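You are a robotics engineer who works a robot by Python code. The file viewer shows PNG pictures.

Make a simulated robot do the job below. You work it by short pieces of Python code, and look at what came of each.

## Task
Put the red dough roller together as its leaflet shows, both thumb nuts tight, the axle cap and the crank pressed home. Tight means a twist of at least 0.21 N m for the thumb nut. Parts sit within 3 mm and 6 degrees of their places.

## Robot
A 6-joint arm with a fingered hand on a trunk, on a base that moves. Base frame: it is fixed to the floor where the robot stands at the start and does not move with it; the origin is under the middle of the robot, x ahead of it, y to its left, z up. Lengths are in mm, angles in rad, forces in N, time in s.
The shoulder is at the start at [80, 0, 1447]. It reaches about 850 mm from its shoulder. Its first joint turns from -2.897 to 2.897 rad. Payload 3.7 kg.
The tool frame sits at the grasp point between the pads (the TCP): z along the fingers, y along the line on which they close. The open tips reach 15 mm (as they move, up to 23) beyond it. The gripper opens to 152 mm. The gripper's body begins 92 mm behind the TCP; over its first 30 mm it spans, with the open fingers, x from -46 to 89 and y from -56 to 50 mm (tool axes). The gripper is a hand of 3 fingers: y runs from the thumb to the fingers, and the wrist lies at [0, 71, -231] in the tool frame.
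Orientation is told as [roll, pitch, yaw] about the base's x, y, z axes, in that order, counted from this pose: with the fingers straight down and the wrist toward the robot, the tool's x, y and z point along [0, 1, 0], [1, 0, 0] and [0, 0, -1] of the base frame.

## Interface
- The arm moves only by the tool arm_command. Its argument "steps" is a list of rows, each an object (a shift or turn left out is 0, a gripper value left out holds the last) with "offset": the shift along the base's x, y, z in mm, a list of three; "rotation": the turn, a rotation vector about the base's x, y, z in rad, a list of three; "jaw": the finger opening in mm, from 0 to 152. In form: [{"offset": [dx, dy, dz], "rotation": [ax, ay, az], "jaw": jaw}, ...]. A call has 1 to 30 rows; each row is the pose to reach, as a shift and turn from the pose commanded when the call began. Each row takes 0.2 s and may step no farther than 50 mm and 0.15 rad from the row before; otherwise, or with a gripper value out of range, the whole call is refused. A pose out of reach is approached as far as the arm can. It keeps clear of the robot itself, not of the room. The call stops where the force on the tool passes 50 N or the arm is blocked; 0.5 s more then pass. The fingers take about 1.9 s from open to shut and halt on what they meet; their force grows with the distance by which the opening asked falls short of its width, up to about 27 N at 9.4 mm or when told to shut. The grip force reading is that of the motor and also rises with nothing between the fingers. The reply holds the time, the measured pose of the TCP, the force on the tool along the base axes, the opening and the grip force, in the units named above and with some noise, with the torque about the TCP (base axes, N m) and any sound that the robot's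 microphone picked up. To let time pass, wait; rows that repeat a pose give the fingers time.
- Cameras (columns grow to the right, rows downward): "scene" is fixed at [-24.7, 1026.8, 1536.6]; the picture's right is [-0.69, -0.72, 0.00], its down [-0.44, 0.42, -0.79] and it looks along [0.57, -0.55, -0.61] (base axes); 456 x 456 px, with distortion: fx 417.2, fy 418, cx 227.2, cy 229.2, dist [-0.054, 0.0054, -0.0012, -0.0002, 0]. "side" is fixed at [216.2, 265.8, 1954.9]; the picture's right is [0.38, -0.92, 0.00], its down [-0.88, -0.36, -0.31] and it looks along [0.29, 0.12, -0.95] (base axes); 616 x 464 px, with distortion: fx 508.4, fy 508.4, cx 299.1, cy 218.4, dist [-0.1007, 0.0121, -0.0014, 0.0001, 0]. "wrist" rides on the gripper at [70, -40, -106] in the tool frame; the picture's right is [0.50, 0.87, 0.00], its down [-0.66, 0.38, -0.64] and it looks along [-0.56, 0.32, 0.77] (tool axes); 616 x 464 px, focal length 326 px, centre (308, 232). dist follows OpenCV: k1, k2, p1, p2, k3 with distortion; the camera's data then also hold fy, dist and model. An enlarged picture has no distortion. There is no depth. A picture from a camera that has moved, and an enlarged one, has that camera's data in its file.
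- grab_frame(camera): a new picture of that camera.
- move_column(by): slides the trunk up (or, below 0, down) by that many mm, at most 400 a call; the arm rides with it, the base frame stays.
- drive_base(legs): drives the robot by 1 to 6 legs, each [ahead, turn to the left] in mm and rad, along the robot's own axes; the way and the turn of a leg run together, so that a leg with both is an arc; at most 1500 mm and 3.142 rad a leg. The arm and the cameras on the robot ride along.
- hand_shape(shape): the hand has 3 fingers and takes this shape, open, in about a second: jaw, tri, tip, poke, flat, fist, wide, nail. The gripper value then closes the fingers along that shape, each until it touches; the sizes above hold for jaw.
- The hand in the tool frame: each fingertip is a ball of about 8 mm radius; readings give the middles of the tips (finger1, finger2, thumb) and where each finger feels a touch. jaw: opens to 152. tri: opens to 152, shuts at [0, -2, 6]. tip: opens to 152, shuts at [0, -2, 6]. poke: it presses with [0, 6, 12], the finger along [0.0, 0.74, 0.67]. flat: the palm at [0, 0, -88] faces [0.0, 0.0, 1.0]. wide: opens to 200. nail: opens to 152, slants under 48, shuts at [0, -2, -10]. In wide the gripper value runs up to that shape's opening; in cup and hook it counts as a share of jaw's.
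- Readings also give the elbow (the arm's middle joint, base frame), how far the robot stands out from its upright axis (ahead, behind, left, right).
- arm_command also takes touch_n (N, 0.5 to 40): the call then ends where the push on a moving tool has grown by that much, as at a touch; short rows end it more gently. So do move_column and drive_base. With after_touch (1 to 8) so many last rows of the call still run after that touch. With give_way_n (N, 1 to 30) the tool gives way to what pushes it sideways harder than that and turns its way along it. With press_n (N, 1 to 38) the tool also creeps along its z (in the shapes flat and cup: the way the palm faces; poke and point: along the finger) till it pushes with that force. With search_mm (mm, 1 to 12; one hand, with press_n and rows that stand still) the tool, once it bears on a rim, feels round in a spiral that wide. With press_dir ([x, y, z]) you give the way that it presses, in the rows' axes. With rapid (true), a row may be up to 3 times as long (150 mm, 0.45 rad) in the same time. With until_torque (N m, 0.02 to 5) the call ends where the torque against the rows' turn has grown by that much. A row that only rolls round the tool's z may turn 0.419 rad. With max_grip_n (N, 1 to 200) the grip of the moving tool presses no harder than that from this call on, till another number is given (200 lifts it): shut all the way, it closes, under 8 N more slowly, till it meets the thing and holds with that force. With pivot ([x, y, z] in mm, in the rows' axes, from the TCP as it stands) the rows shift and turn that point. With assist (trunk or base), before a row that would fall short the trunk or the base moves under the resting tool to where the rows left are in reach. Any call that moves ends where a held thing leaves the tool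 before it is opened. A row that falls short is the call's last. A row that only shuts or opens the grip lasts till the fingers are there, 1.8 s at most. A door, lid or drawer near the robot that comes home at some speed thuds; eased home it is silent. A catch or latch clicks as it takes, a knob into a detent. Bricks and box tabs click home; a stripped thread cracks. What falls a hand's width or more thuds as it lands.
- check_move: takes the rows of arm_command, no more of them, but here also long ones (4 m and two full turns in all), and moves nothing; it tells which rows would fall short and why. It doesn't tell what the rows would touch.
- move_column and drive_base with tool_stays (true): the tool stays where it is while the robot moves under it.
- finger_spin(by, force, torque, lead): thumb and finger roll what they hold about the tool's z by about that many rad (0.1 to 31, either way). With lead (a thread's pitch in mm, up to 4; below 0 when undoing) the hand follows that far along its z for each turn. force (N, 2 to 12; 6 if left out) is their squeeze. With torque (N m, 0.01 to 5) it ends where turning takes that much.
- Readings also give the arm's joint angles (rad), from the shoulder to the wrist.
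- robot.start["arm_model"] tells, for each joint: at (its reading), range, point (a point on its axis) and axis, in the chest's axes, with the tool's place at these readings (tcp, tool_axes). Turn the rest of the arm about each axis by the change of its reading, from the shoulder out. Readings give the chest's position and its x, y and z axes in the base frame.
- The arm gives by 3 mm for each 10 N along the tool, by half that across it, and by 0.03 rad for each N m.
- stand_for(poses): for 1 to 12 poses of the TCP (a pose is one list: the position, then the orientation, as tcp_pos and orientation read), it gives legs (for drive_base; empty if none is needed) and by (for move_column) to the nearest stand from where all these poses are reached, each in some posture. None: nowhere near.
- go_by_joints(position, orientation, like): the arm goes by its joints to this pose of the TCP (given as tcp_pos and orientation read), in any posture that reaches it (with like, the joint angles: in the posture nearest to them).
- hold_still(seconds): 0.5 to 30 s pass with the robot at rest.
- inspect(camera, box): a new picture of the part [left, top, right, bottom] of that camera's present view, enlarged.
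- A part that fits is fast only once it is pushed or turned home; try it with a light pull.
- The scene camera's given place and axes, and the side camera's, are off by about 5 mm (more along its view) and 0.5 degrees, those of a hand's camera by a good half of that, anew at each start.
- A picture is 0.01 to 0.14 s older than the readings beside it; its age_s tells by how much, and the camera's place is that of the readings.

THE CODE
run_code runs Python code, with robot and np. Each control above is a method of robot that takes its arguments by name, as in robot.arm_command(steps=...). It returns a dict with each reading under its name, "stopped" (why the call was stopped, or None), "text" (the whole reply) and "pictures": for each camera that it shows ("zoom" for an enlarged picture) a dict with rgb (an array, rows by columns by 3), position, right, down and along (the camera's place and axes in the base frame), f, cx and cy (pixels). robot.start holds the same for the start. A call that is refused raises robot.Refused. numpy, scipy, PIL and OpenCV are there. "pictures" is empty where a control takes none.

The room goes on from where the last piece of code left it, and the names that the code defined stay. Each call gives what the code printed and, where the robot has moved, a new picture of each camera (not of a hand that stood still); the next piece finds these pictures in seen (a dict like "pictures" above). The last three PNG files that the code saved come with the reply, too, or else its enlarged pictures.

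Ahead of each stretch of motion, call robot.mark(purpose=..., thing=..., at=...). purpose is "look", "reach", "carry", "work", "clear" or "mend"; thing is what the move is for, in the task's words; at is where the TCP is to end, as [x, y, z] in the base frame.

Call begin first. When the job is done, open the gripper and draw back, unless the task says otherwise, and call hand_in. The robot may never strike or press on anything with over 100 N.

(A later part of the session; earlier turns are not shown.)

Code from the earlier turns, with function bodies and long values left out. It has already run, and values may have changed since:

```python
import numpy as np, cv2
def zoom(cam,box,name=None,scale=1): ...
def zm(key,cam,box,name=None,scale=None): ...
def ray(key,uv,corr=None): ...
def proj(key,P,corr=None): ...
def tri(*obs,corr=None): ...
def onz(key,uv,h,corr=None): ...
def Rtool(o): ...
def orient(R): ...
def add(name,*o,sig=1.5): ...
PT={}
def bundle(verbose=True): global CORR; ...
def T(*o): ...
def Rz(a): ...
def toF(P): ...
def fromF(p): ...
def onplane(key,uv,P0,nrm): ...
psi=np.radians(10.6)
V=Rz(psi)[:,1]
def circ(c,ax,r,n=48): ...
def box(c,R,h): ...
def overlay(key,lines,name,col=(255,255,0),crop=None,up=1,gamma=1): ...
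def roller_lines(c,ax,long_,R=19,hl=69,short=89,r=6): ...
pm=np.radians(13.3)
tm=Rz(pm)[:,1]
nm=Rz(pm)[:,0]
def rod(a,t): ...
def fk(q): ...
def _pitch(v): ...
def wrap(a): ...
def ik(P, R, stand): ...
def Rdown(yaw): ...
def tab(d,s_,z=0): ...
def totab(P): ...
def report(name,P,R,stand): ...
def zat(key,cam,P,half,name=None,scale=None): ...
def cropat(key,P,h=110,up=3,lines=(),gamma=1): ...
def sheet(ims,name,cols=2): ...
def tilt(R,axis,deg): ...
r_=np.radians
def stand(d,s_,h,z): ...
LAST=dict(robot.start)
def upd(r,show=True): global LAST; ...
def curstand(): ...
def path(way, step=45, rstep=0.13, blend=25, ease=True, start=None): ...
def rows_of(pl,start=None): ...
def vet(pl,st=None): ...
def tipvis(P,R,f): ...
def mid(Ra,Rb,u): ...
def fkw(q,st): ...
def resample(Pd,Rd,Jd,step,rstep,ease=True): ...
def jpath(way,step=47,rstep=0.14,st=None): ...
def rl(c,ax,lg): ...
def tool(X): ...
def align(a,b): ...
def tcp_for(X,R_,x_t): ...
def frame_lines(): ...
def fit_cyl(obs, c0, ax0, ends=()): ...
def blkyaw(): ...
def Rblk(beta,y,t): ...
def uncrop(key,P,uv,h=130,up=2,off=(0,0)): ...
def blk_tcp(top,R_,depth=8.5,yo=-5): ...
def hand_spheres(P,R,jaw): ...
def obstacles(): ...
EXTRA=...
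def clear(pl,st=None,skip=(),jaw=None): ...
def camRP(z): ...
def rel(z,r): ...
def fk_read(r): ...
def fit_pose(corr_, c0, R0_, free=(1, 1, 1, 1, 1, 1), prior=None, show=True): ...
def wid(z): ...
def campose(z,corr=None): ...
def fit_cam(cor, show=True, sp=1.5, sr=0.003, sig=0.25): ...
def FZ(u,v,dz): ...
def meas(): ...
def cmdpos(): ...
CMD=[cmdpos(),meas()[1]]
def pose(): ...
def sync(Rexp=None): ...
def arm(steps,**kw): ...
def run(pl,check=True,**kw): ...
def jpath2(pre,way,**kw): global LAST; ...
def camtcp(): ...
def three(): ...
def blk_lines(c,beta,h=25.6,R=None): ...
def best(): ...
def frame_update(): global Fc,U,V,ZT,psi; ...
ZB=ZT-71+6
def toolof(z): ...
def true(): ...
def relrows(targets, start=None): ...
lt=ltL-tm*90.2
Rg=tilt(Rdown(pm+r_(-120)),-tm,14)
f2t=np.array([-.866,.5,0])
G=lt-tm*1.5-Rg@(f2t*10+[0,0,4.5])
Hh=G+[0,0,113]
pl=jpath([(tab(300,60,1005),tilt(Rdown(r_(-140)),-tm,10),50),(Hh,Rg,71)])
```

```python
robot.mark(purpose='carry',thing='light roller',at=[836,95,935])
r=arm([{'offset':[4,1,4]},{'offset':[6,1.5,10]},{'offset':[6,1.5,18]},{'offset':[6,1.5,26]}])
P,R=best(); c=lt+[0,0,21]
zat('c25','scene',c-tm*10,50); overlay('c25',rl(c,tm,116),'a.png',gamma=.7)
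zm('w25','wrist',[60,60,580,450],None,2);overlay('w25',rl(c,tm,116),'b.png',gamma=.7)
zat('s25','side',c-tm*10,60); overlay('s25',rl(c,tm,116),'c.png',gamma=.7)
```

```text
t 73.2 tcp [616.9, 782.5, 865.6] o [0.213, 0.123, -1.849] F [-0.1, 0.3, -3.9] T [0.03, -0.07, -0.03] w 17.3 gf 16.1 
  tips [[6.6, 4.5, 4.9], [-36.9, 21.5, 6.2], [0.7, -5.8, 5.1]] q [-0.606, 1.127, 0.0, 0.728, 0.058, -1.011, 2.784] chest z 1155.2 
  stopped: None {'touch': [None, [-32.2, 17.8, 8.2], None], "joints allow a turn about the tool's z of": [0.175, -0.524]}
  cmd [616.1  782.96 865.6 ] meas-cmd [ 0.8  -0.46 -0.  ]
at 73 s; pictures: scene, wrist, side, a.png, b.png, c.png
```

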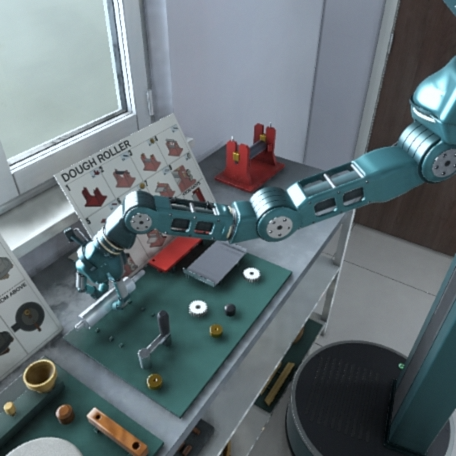

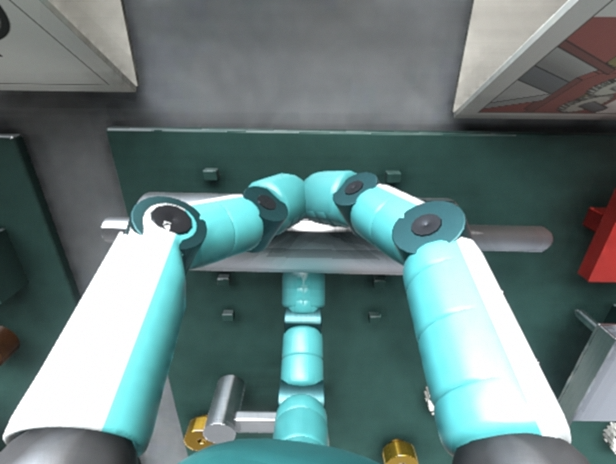

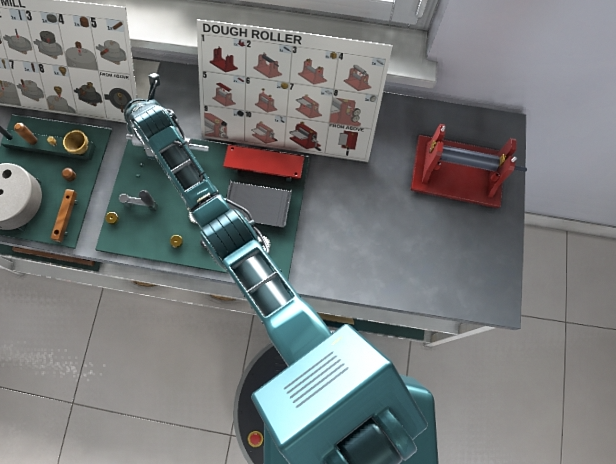

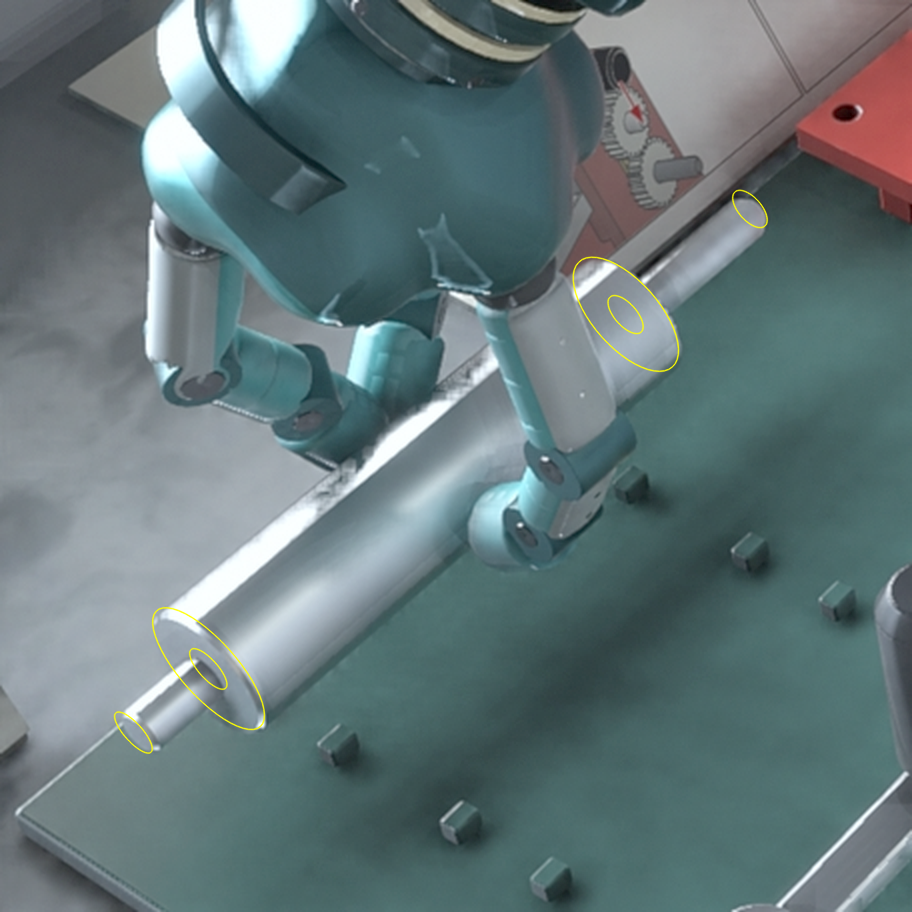

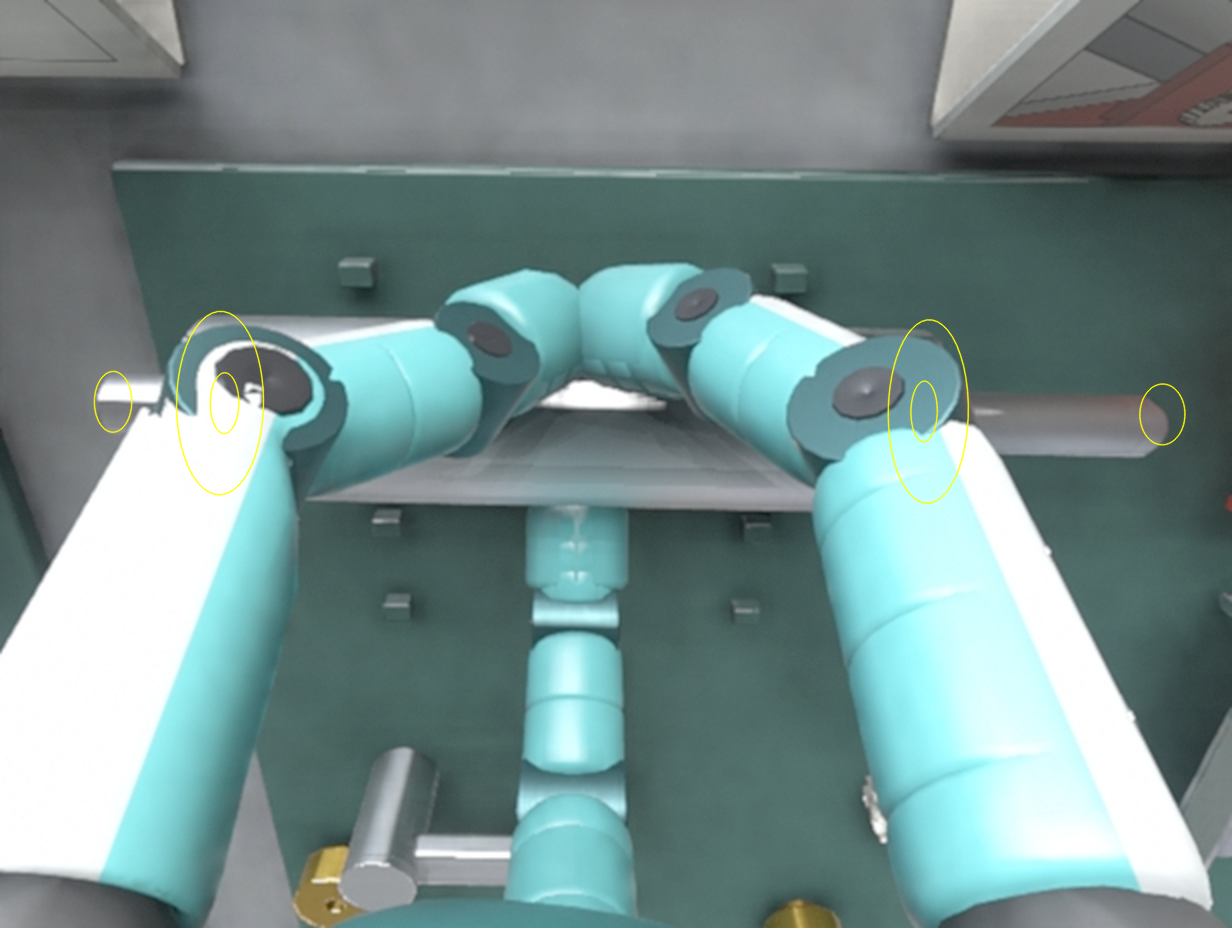

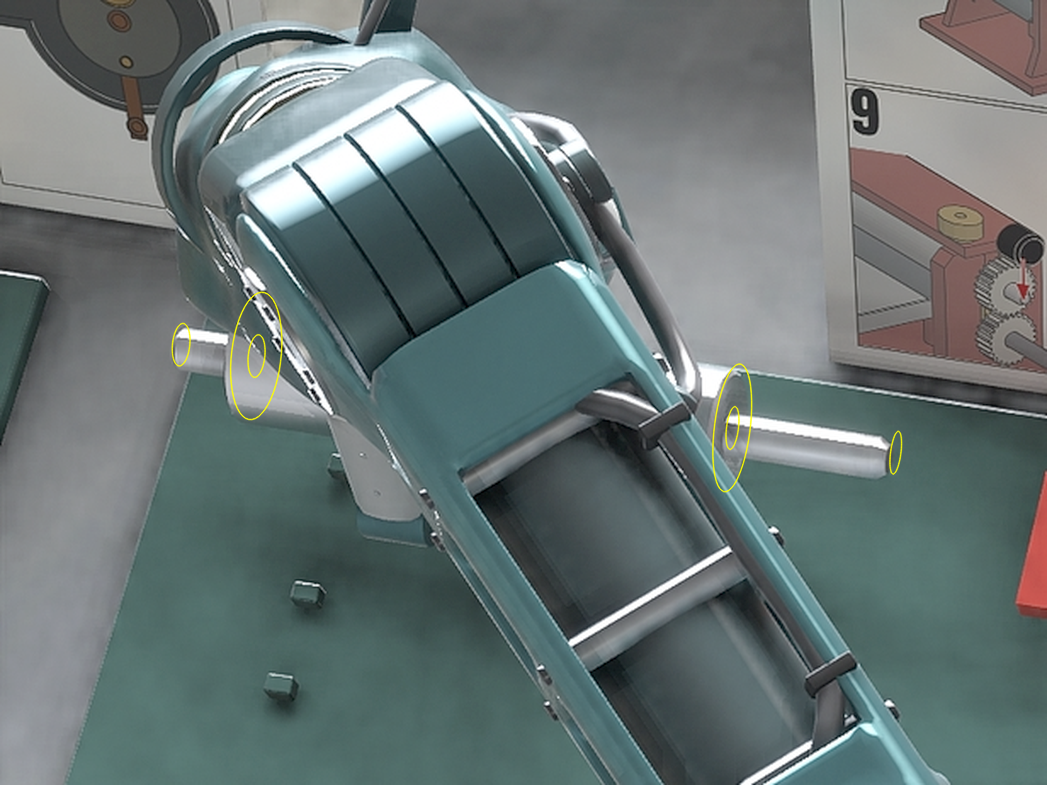

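```python
obs=[('w25',(330,318),18),('w25',(870,330),18),('w25',(330,500),18),('w25',(800,511),18),('w25',(1050,394),6),('w25',(1050,455),6)]
ends=[('c25',(135,733),90.2),('s25',(177,351),90.2),('s25',(887,457),-114.5),('c25',(750,213),-114.5)]
c,ax=fit_cyl(obs,c,tm,ends); P,R=best(); c_t=(c-P)@R; ax_t=ax@R; print(c_t,ax@Rz(pm))
Rp=tilt(align(ax,V)@R,-V,12)
H=tcp_for(fromF([0,0,986]),Rp,c_t); E=tcp_for(fromF([0,0,925]),Rp,c_t)
report('hover',H,Rp,curstand()); report('end',E,Rp,curstand())
P,R=pose(); del EXTRA['light']
pl=path([(P+[0,0,22]-tm*8,R),(tab(310,440,950),mid(R,Rp,.5)),(tab(350,150,1003),Rp),(H,Rp)],step=40,blend=50); vet(pl); clear(pl)
print(np.array([totab(p) for p,_,_ in pl]).round().T); print(robot.check_move(steps=rows_of(pl))['text'][:200])
```

```text
res [ 0.3 -0.1 -0.4 -0.  -0.   0.1  0.1 -0.6  0.2  0.3  0.9  0.6 -0.5 -0.1 -0.2 -0.2 -0.1 -0.1]
[-18.36   8.29   8.07] [ 0.    1.   -0.01]
hover D=529 ('q', array([ 0.8 ,  1.1 ,  1.27,  0.99, -1.81,  1.9 ]), 'm 0.20', 'el', array([  66.,  -38., 1030.])) flip m -0.85
end D=528 ('q', array([ 0.8 ,  0.98,  1.28,  0.97, -1.75,  1.81]), 'm 0.26', 'el', array([ 52., -28., 994.])) flip m -0.79
rows 20 Dmax 579 joint margin 0.13 max dq 0.26 lowest elbow [ 70. 218. 946.]
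clear {'plateL': (28, 17, 19), 'studL': (23, 16, 9)}
[[ 313.  312.  312.  311.  311.  313.  317.  322.  328.  333.  338.  344.  349.  353.  356.  359.  362.  366.  369.  370.]
 [ 611.  577.  541.  503.  466.  427.  389.  350.  311.  272.  234.  195.  156.  116.   77.   37.   -3.  -43.  -82. -102.]
 [ 882.  899.  914.  927.  940.  951.  959.  966.  974.  981.  988.  995. 1000. 1002. 1003. 1003. 1002. 1002. 1002. 1002.]]
every row is in reach
fingertips at the last pose, as now bent (base frame): [[845.0, 87.0, 999.0], [804.0, 86.0, 978.0], [842.0, 99.0, 999.0]]
at 73 s; pictures: scene, wrist, side
```

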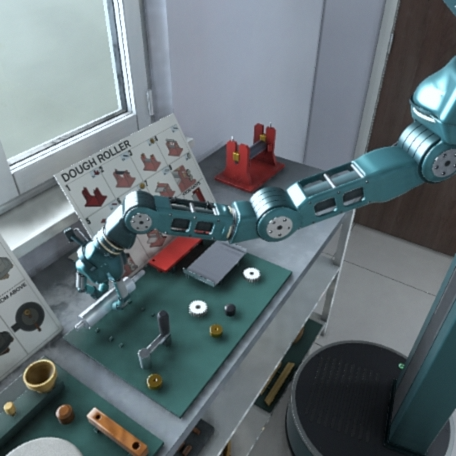

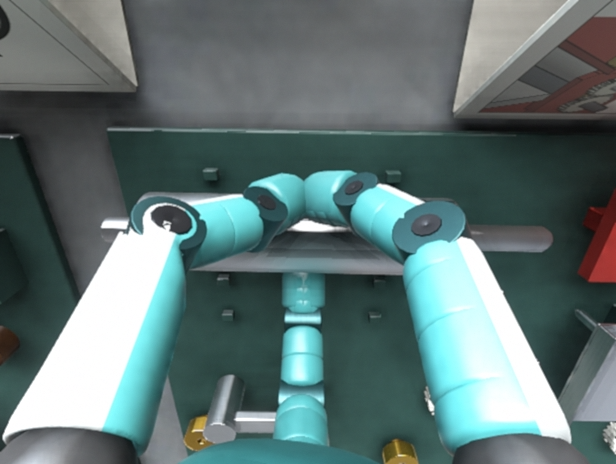

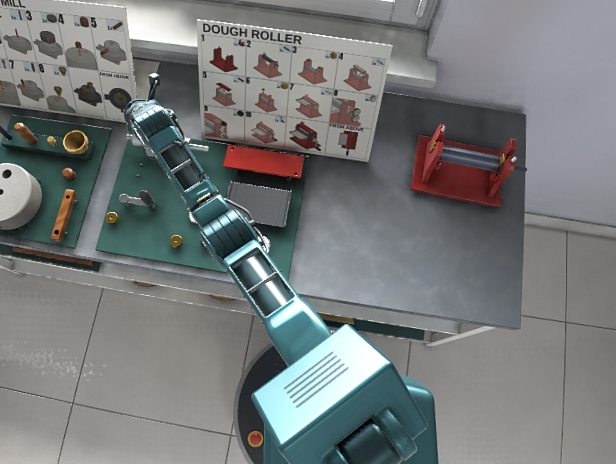

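```python
r=run(pl); three()
P,R=best(); c=P+R@c_t; ax=R@ax_t; print(toF(c),ax@Rz(psi))
zat('c26','scene',c-[0,0,20],36); zat('s26','side',c-[0,0,20],60); zm('w26','wrist',[60,60,580,450],None,2)
ls=rl(c,ax,115)+frame_lines()
overlay('c26',ls,'a.png',gamma=.8);overlay('s26',ls,'b.png',gamma=.8);overlay('w26',ls,'c.png',gamma=.8)
```

```text
t 77.7 tcp [838.7, 91.4, 1001.1] o [0.397, 0.225, -1.858] F [0.1, -0.9, -3.5] T [0.02, -0.06, 0.02] w 17.2 gf 16.0 
  tips [[6.6, 4.5, 4.9], [-36.9, 21.5, 6.2], [0.7, -5.8, 5.1]] q [0.794, 1.096, 0.0, 1.269, 0.988, -1.813, 1.901] chest z 1155.7 
  stopped: None {'touch': [None, [-31.8, 17.6, 8.2], None], "joints allow a turn about the tool's z of": [1.047, -0.349]}
  cmd [ 838.36   93.16 1002.08] meas-cmd [ 0.34 -1.76 -0.98]
  cmd [ 838.36   93.16 1002.08] meas-cmd [ 0.34 -1.76 -0.98] cam-cmd [ 1.62 -1.89 -0.35] fk-cmd [ 1.2  -1.97 -0.96]
[  0.58  -2.15 985.24] [ 0.  1. -0.]
at 78 s; pictures: scene, wrist, side, a.png, b.png, c.png
```

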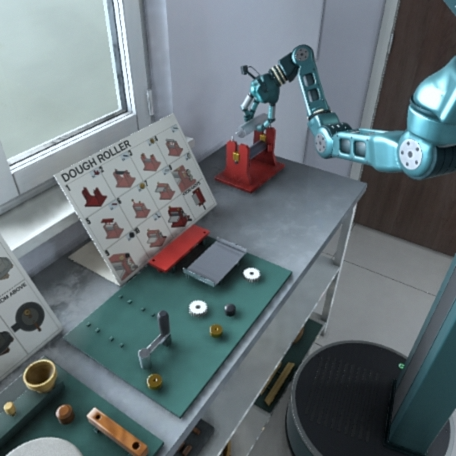

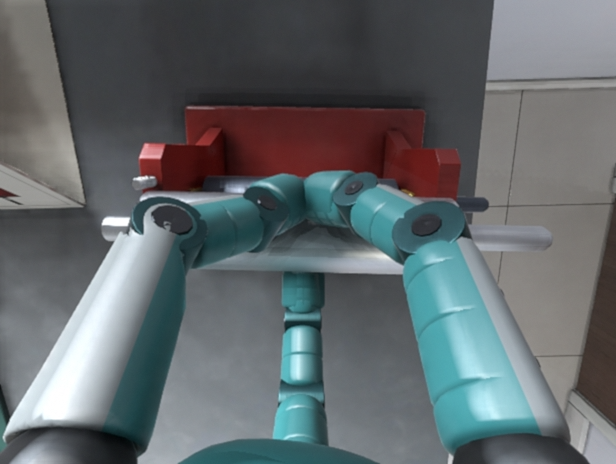

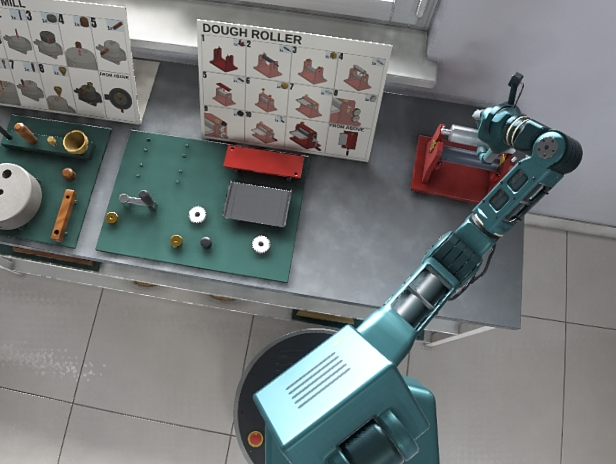

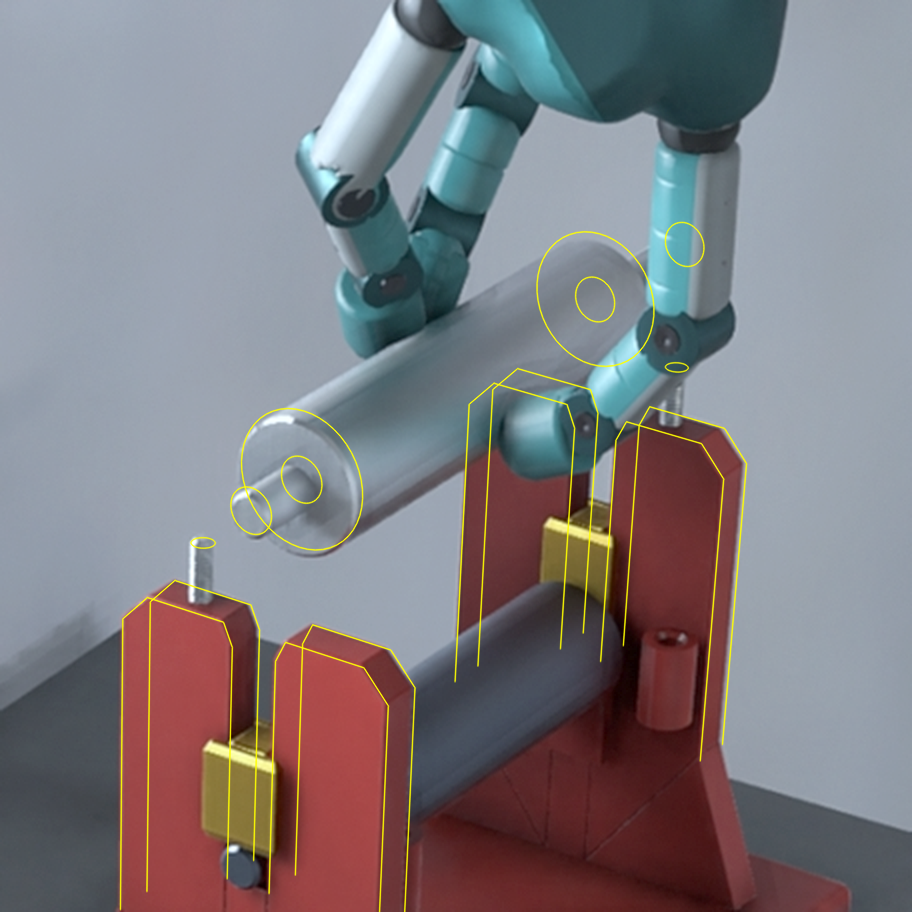

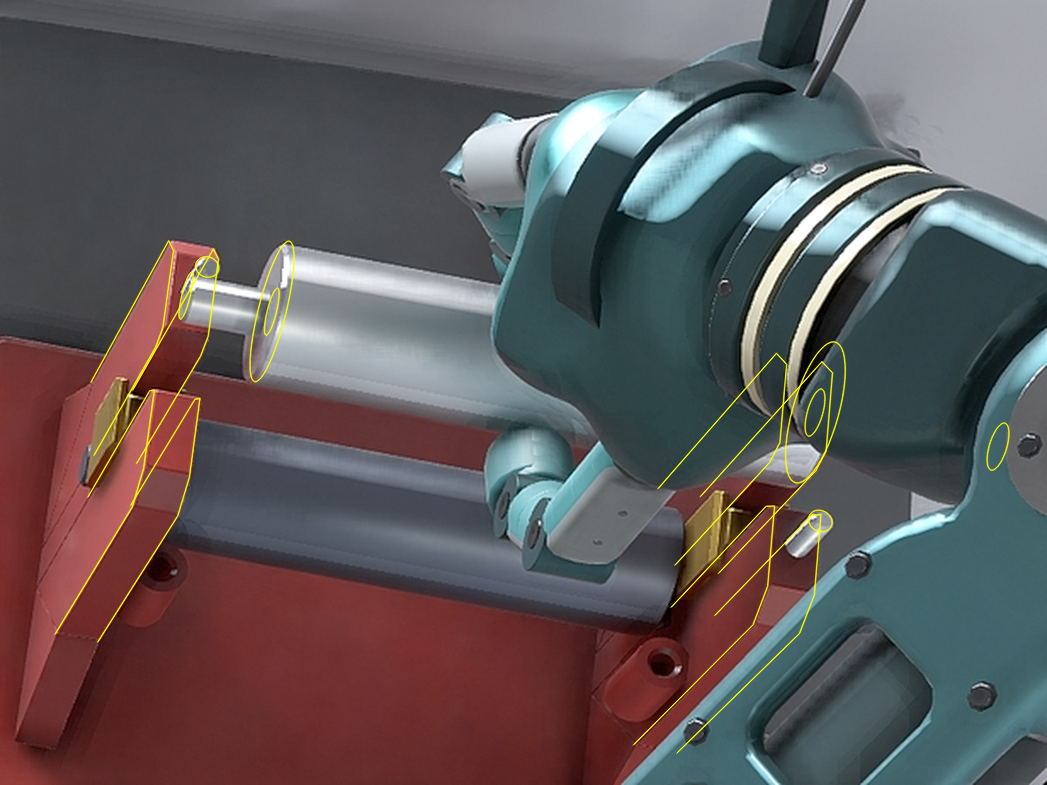

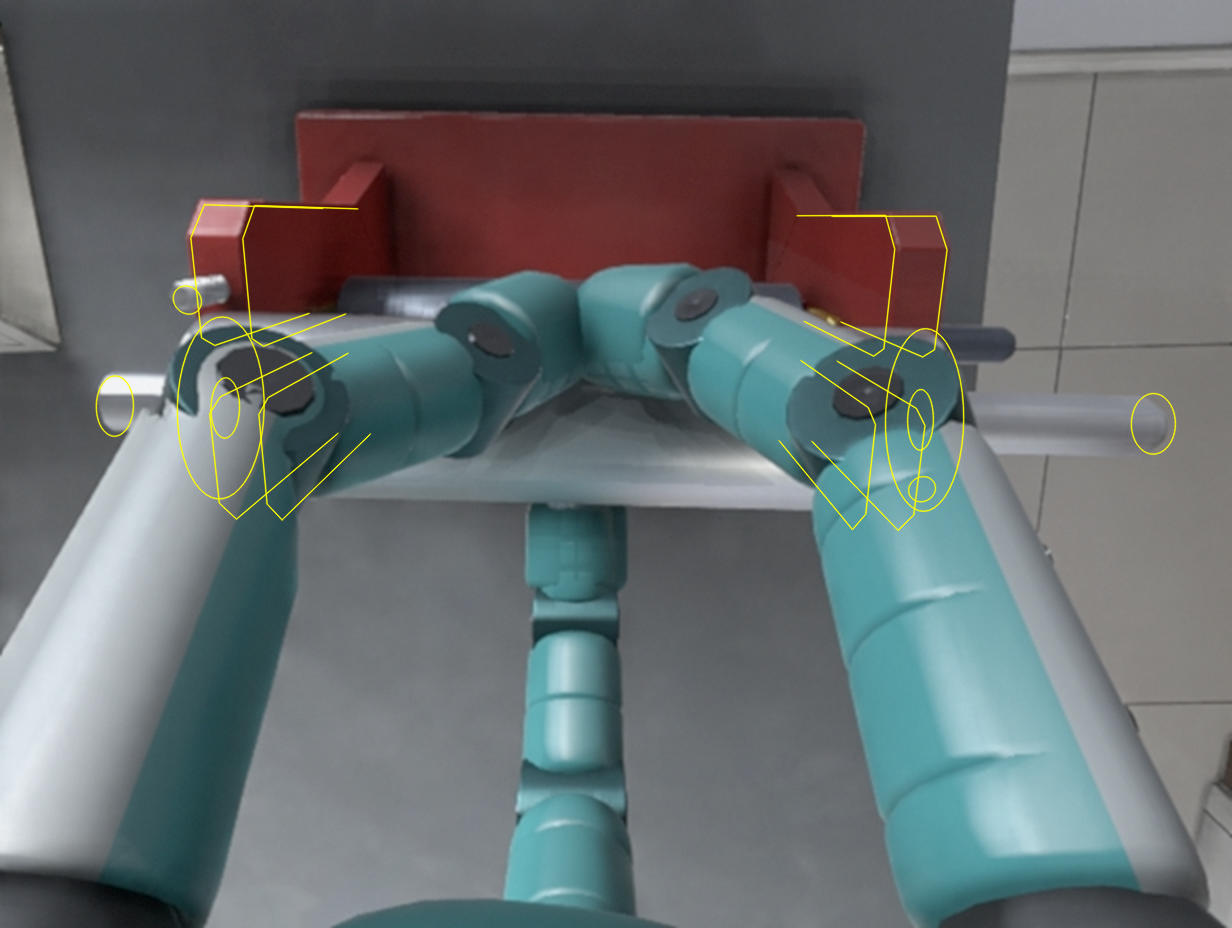

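```python
fit_cam([('w26',(188,236),FZ(32.2,86.8,0)),('w26',(239,237),FZ(32.2,75.3,0)),('w26',(897,248),FZ(32.2,-75.3,0)),('w26',(945,248),FZ(32.2,-86.8,0)),('w26',(184,296),FZ(20,81,16.8))])
obs=[('w26',(330,315),18),('w26',(330,498),18),('w26',(800,510),18),('w26',(1050,393),6),('w26',(1050,453),6),('w26',(135,374),6),('s26',(400,266),18),('s26',(400,409),18)]
ends=[('c26',(249,516),90.2),('s26',(186,298),90.2),('w26',(1158,424),-114)]
c,ax=fit_cyl(obs,c,ax,ends); print(toF(c),(ax@Rz(psi)).round(4).tolist())
P,R=pose(); c_t=(c-P)@R; ax_t=ax@R; Rp=align(ax,V)@R
W1=tcp_for(fromF([0,0,ZT+14]),Rp,c_t); E=tcp_for(fromF([0,0,ZB+37.6-3]),Rp,c_t)
pl=path([(W1,Rp),(E,Rp)],step=7,blend=3,ease=False); vet(pl)
r=run(pl,touch_n=5); three()
P,R=pose(); c=P+R@c_t; print(toF(c),ZB+37.6)
zat('c27','scene',c,36); zat('s27','side',c,60)
ls=rl(fromF([0,0,ZB+37.6]),V,115)+frame_lines()
overlay('c27',ls,'a.png',gamma=.8);overlay('s27',ls,'b.png',gamma=.8)
```

```text
cam corr [-0.56 -0.13 -0.46] [-0.68  0.03  0.76] res [0.26 0.1  0.3  0.22 0.35]
res [ 0.1  0.1  0.1 -0.2 -0.1 -0.4 -0.8 -0.1  0.2 -0.2  0.6 -0.1 -0.3 -0.  -0.2 -0.2  0.2]
[  0.5   -1.66 985.69] [-0.0005, 0.9997, -0.0238]
rows 10 Dmax 528 joint margin 0.20 max dq 0.01 lowest elbow [ 51. -30. 991.]
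t 80.9 tcp [838.0, 93.3, 943.2] o [0.383, 0.24, -1.86] F [0.9, 0.1, -2.5] T [-0.04, -0.09, 0.08] w 17.1 gf 16.1 
  tips [[6.6, 4.5, 4.9], [-36.9, 21.5, 6.2], [0.7, -5.8, 5.1]] q [0.798, 0.991, 0.0, 1.258, 0.984, -1.754, 1.82] chest z 1155.7 
  stopped: stopped in row 10: the force on the tool changed by as much as was asked; the commanded pose now lies on the row's line, as far along as the tool got {'touch': [None, [-30.8, 18.1, 7.8], None], "joints allow a turn about the tool's z of": [1.222, -0.524], 'stopped in row 10': "the force on the tool changed by as much as was asked; the commanded pose now lies on the row's line, as far along as the tool got"}
  cmd [837.78  94.39 943.45] meas-cmd [ 0.22 -1.09 -0.25]
  cmd [837.78  94.39 943.45] meas-cmd [ 0.22 -1.09 -0.25] cam-cmd [ 0.86 -0.7   0.96] fk-cmd [ 0.77 -2.47  0.3 ]
[  0.12   0.02 927.11] 924.89654079583
at 81 s; pictures: scene, wrist, side, a.png, b.png
```

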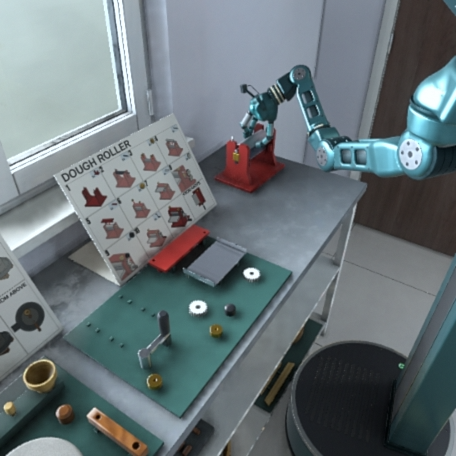

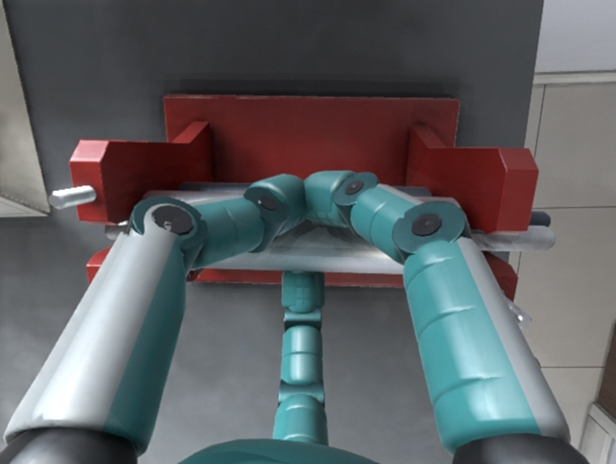

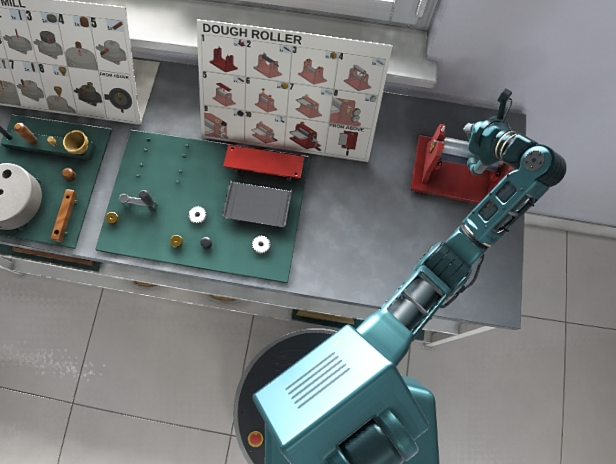

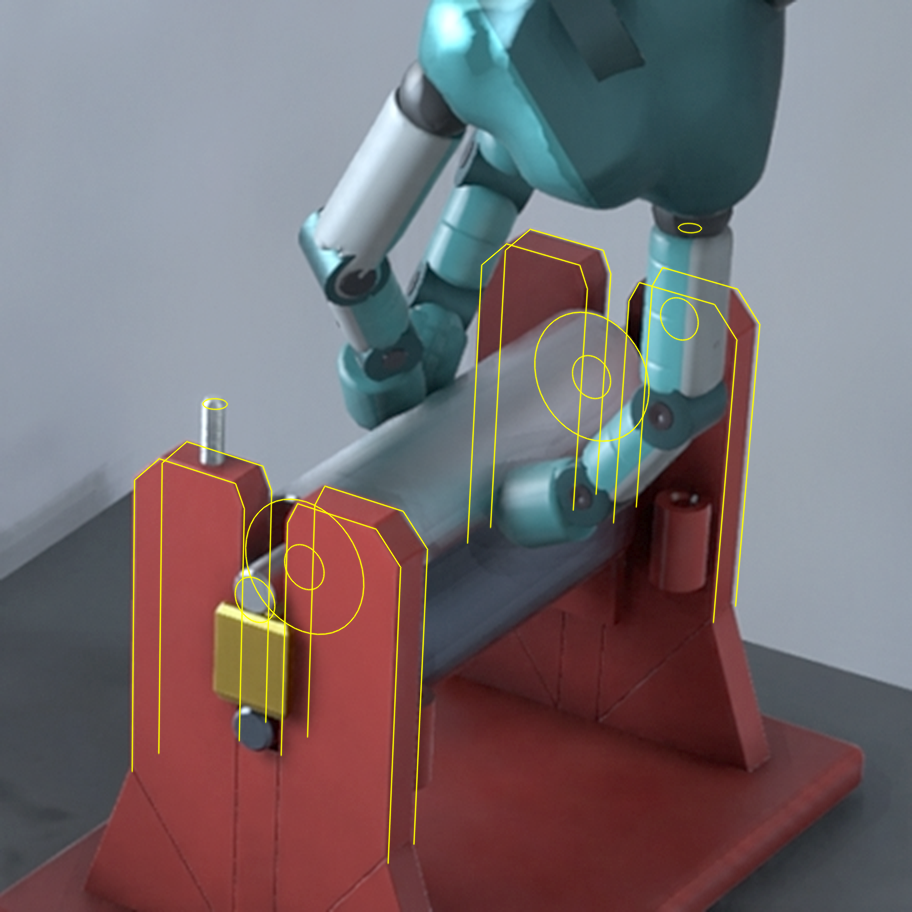

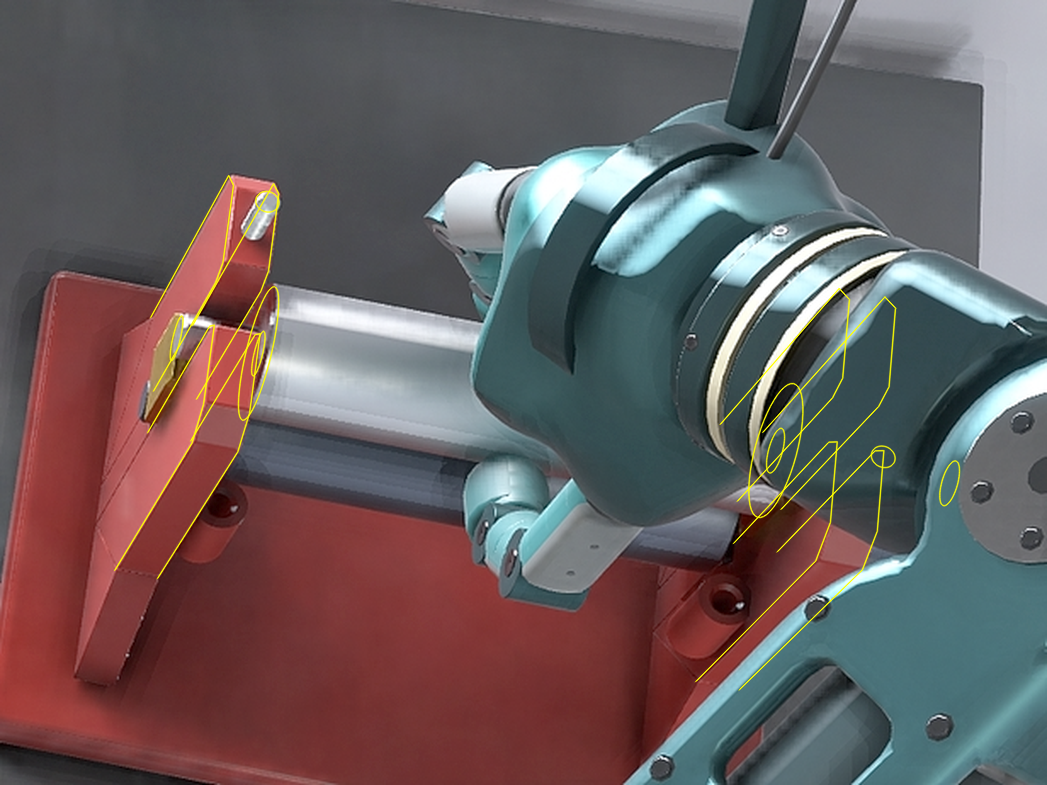

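```python
pc=(PT['holeL']+PT['holeR'])/2
zat('cP1','scene',PT['holeL']-nm*20-[0,0,10],22,'a.png'); zat('cP2','scene',tab(195,432,828),24,'b.png'); zat('sP','side',pc-nm*55,70,'c.png')
for n in ['pBL','pBR','pFL','pFR','holeL','holeR','tBL','tBR']: print(n,totab(PT[n]))
```

```text
pBL [318.32 465.56 840.13]
pBR [317.86 279.08 840.15]
pFL [262.66 464.83 840.15]
pFR [262.97 279.05 840.13]
holeL [311.09 453.29 840.16]
holeR [270.5  291.08 840.16]
tBL [227.68 440.2  847.27]
tBR [227.3  294.96 847.26]
at 81 s; pictures: a.png, b.png, c.png
```

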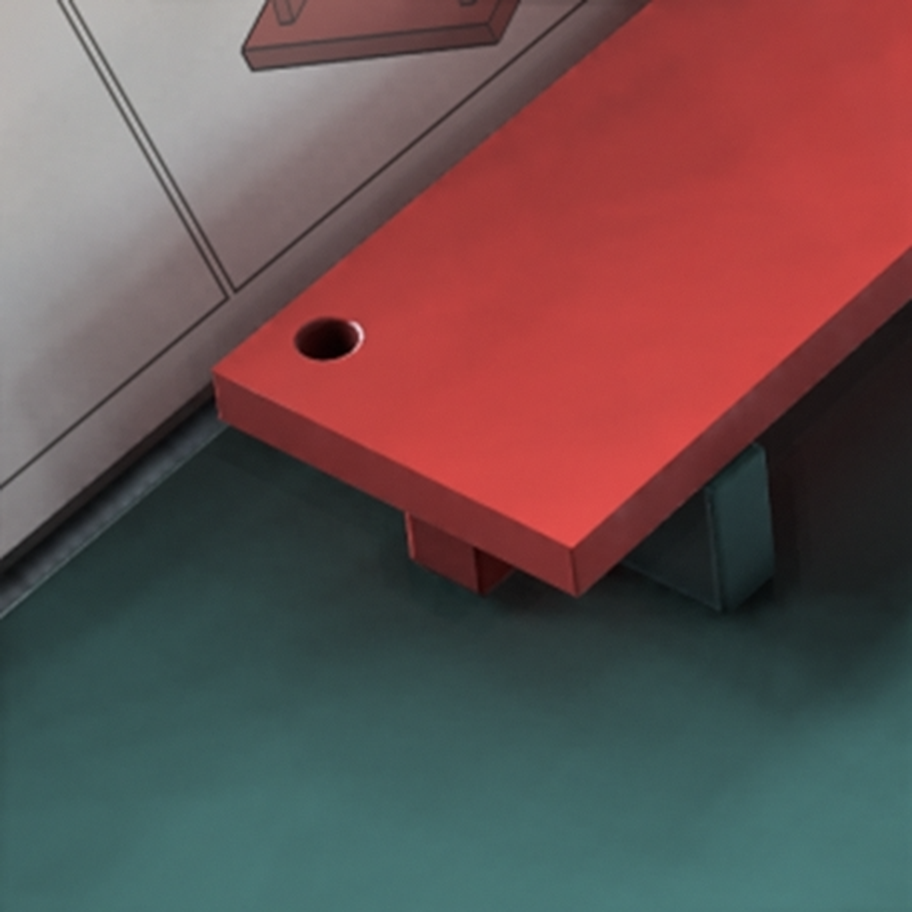

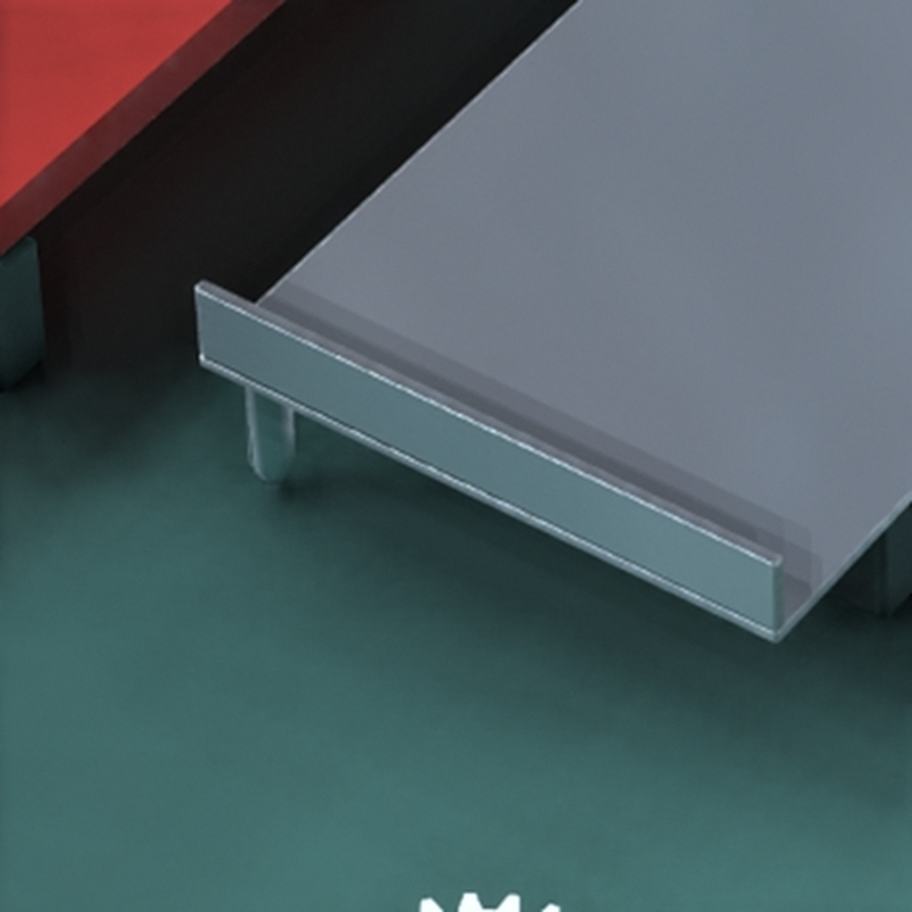

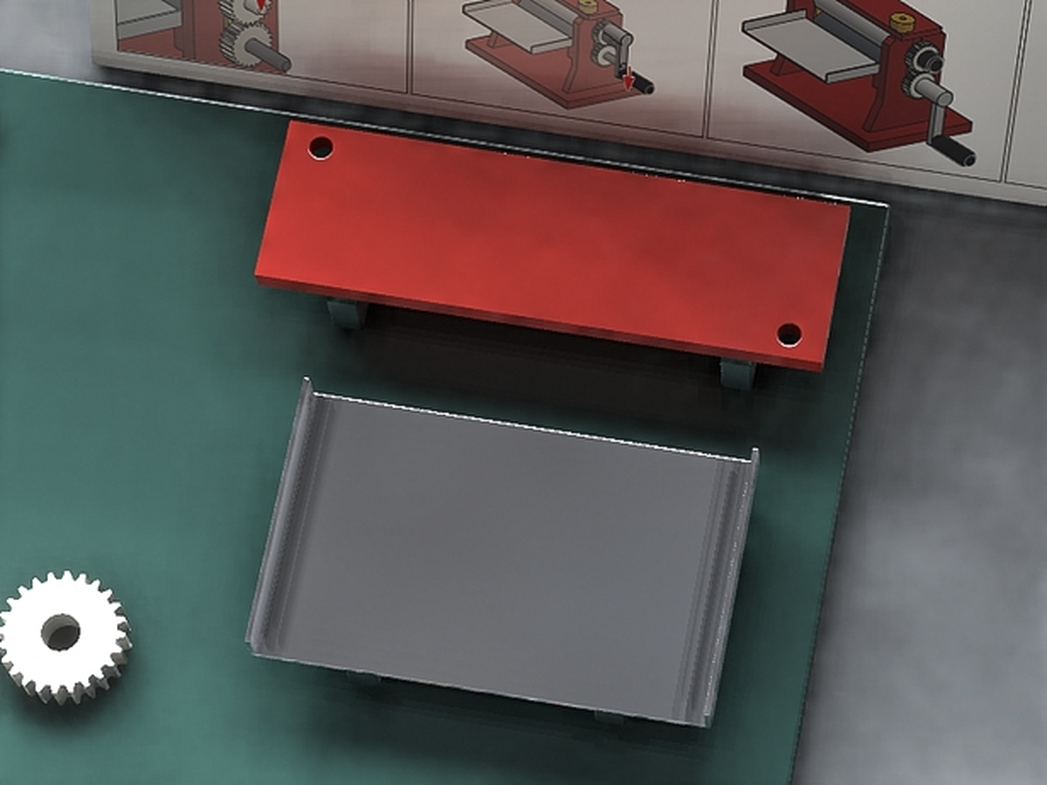

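```python
for uv in [(576,545),(580,596),(214,372)]: print('plate',totab(onplane('cP1',uv,tab(0,465),tm)))
for uv in [(411,557),(481,595)]: print('lug',totab(onplane('cP1',uv,tab(0,372+86.5),tm)))
for uv in [(720,611)]: print('support foot',totab(onplane('cP1',uv,tab(262,0),nm)),totab(onz('cP1',uv,811)))
for uv in [(196,287),(201,365),(778,562),(776,641)]: print('tray',totab(onplane('cP2',uv,tab(0,441),tm)))
print('pin',totab(onplane('cP2',(273,474),tab(0,367.6+68.3),tm)),totab(tri(('cP2',(273,472)),('w2b',(662,508)))[0]))
for uv in [(306,380),(756,450),(248,641),(711,716)]: print('tray top',totab(onz('sP',uv,847.2)))
Rg=Rdown(pm+r_(120)); Rp=Rdown(psi+r_(120))
G=np.r_[pc[:2],840.1-3.5+5.8]+nm*11
report('pick',G,Rg,curstand()); report('hover',fromF([11,0,ZT+9+30]),Rp,curstand()); report('place',fromF([11,0,ZT+9]),Rp,curstand())
```

```text
plate [262.75 465.   840.39]
plate [263.03 465.   832.03]
plate [318.76 465.   839.6 ]
lug [296.46 458.5  815.71]
lug [285.55 458.5  815.13]
support foot [262.   442.44 812.09] [262.78 441.6  811.  ]
tray [227.52 441.   847.35]
tray [227.69 441.   833.65]
tray [137.93 441.   847.76]
tray [138.42 441.   833.82]
pin [221.28 435.9  813.52] [220.38 436.41 815.35]
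tray top [226.93 439.99 847.2 ]
tray top [226.67 294.81 847.2 ]
tray top [138.23 440.   847.2 ]
tray top [137.54 293.89 847.2 ]
pick D=548 ('q', array([-0.39,  0.93,  1.13, -0.77, -1.96, -1.88]), 'm 0.05', 'el', array([ 57., 303., 980.])) flip m -1.00
hover D=563 ('q', array([ 0.51,  1.25,  1.01, -0.46, -1.7 , -2.58]), 'm 0.31', 'el', array([ 123.,   36., 1082.])) flip m -0.74
place D=560 ('q', array([ 0.51,  1.19,  1.03, -0.46, -1.66, -2.56]), 'm 0.34', 'el', array([ 118.,   38., 1061.])) flip m -0.70
at 81 s; pictures: none, as the robot has not moved
```

```python
P,R=pose(); f2=R@f2t
robot.mark(purpose='clear',thing='light roller',at=(P+[0,0,80]).round().tolist())
r=run([(P+f2*3,R,75),(P+f2*9,R,75),(P+f2*9-R[:,2]*4,R,75)])
r=upd(robot.move_column(by=75)); sync(CMD[1])
zat('c28','scene',fromF([0,0,925]),36); zat('s28','side',fromF([0,-10,925]),60); zm('w28','wrist',[100,40,540,371],None,2)
ls=rl(fromF([0,0,ZB+37.6]),V,115)+frame_lines()
overlay('c28',ls,'a.png',gamma=.8);overlay('w28',ls,'b.png',gamma=.8)
EXTRA['light']=(fromF([0,0,925]),Rz(psi),[16,69,18])
G=np.r_[pc[:2],836+5.8]+nm*11; Hh=G+[0,0,40]
pl=jpath([(Hh,Rg,92)]); vet(pl); clear(pl); print(np.array([totab(p) for p,_,_ in pl]).round().T)
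```

```text
t 82.0 tcp [829.0, 91.2, 942.5] o [0.387, 0.247, -1.857] F [0.9, -0.6, -0.4] T [-0.04, 0.0, -0.02] w 76.3 gf 0.1 
  tips [[40.8, 23.8, 6.3], [-40.2, 22.6, 5.5], [-0.3, -46.7, 6.7]] q [0.81, 0.963, 0.0, 1.312, 1.002, -1.77, 1.84] chest z 1155.7 
  stopped: None {"joints allow a turn about the tool's z of": [1.222, -0.349]}
  cmd [828.13  91.53 943.08] meas-cmd [ 0.87 -0.33 -0.58]
t 83.4 tcp [827.7, 91.3, 1017.9] o [0.387, 0.247, -1.858] F [0.1, 0.5, -0.4] T [0.02, -0.02, 0.0] w 75.4 gf 0.1 
  tips [[40.4, 23.2, 5.8], [-40.2, 22.6, 5.5], [-0.3, -46.7, 6.7]] q [0.81, 0.963, 0.0, 1.314, 1.002, -1.772, 1.841] chest z 1228.9 
  stopped: None {}
rows 33 Dmax 555 joint margin 0.12 max dq 0.13 lowest elbow [  50.  300. 1043.]
clear {'leaflet': (-14, 13, 3), 'tray': (25, 32, 9), 'top': (25, 30, 9), 'light': (25, 3, 19)}
[[ 368.  383.  397.  410.  423.  436.  447.  458.  467.  475.  482.  488.  492.  494.  495.  494.  492.  488.  482.  474.  465.  455.  443.  431.  417.  403.
   388.  372.  356.  341.  325.  309.  302.]
 [ -99.  -92.  -84.  -75.  -63.  -50.  -36.  -20.   -2.   17.   37.   58.   80.  103.  126.  149.  172.  194.  216.  237.  257.  275.  292.  308.  322.  334.
   344.  353.  360.  365.  369.  371.  372.]
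 [1015. 1010. 1006. 1004. 1002. 1000.  999.  998.  997.  996.  994.  992.  989.  986.  982.  977.  972.  966.  959.  952.  944.  937.  929.  921.  914.  906.
   900.  894.  889.  885.  883.  882.  882.]]
at 83 s; pictures: scene, wrist, side, a.png, b.png
```

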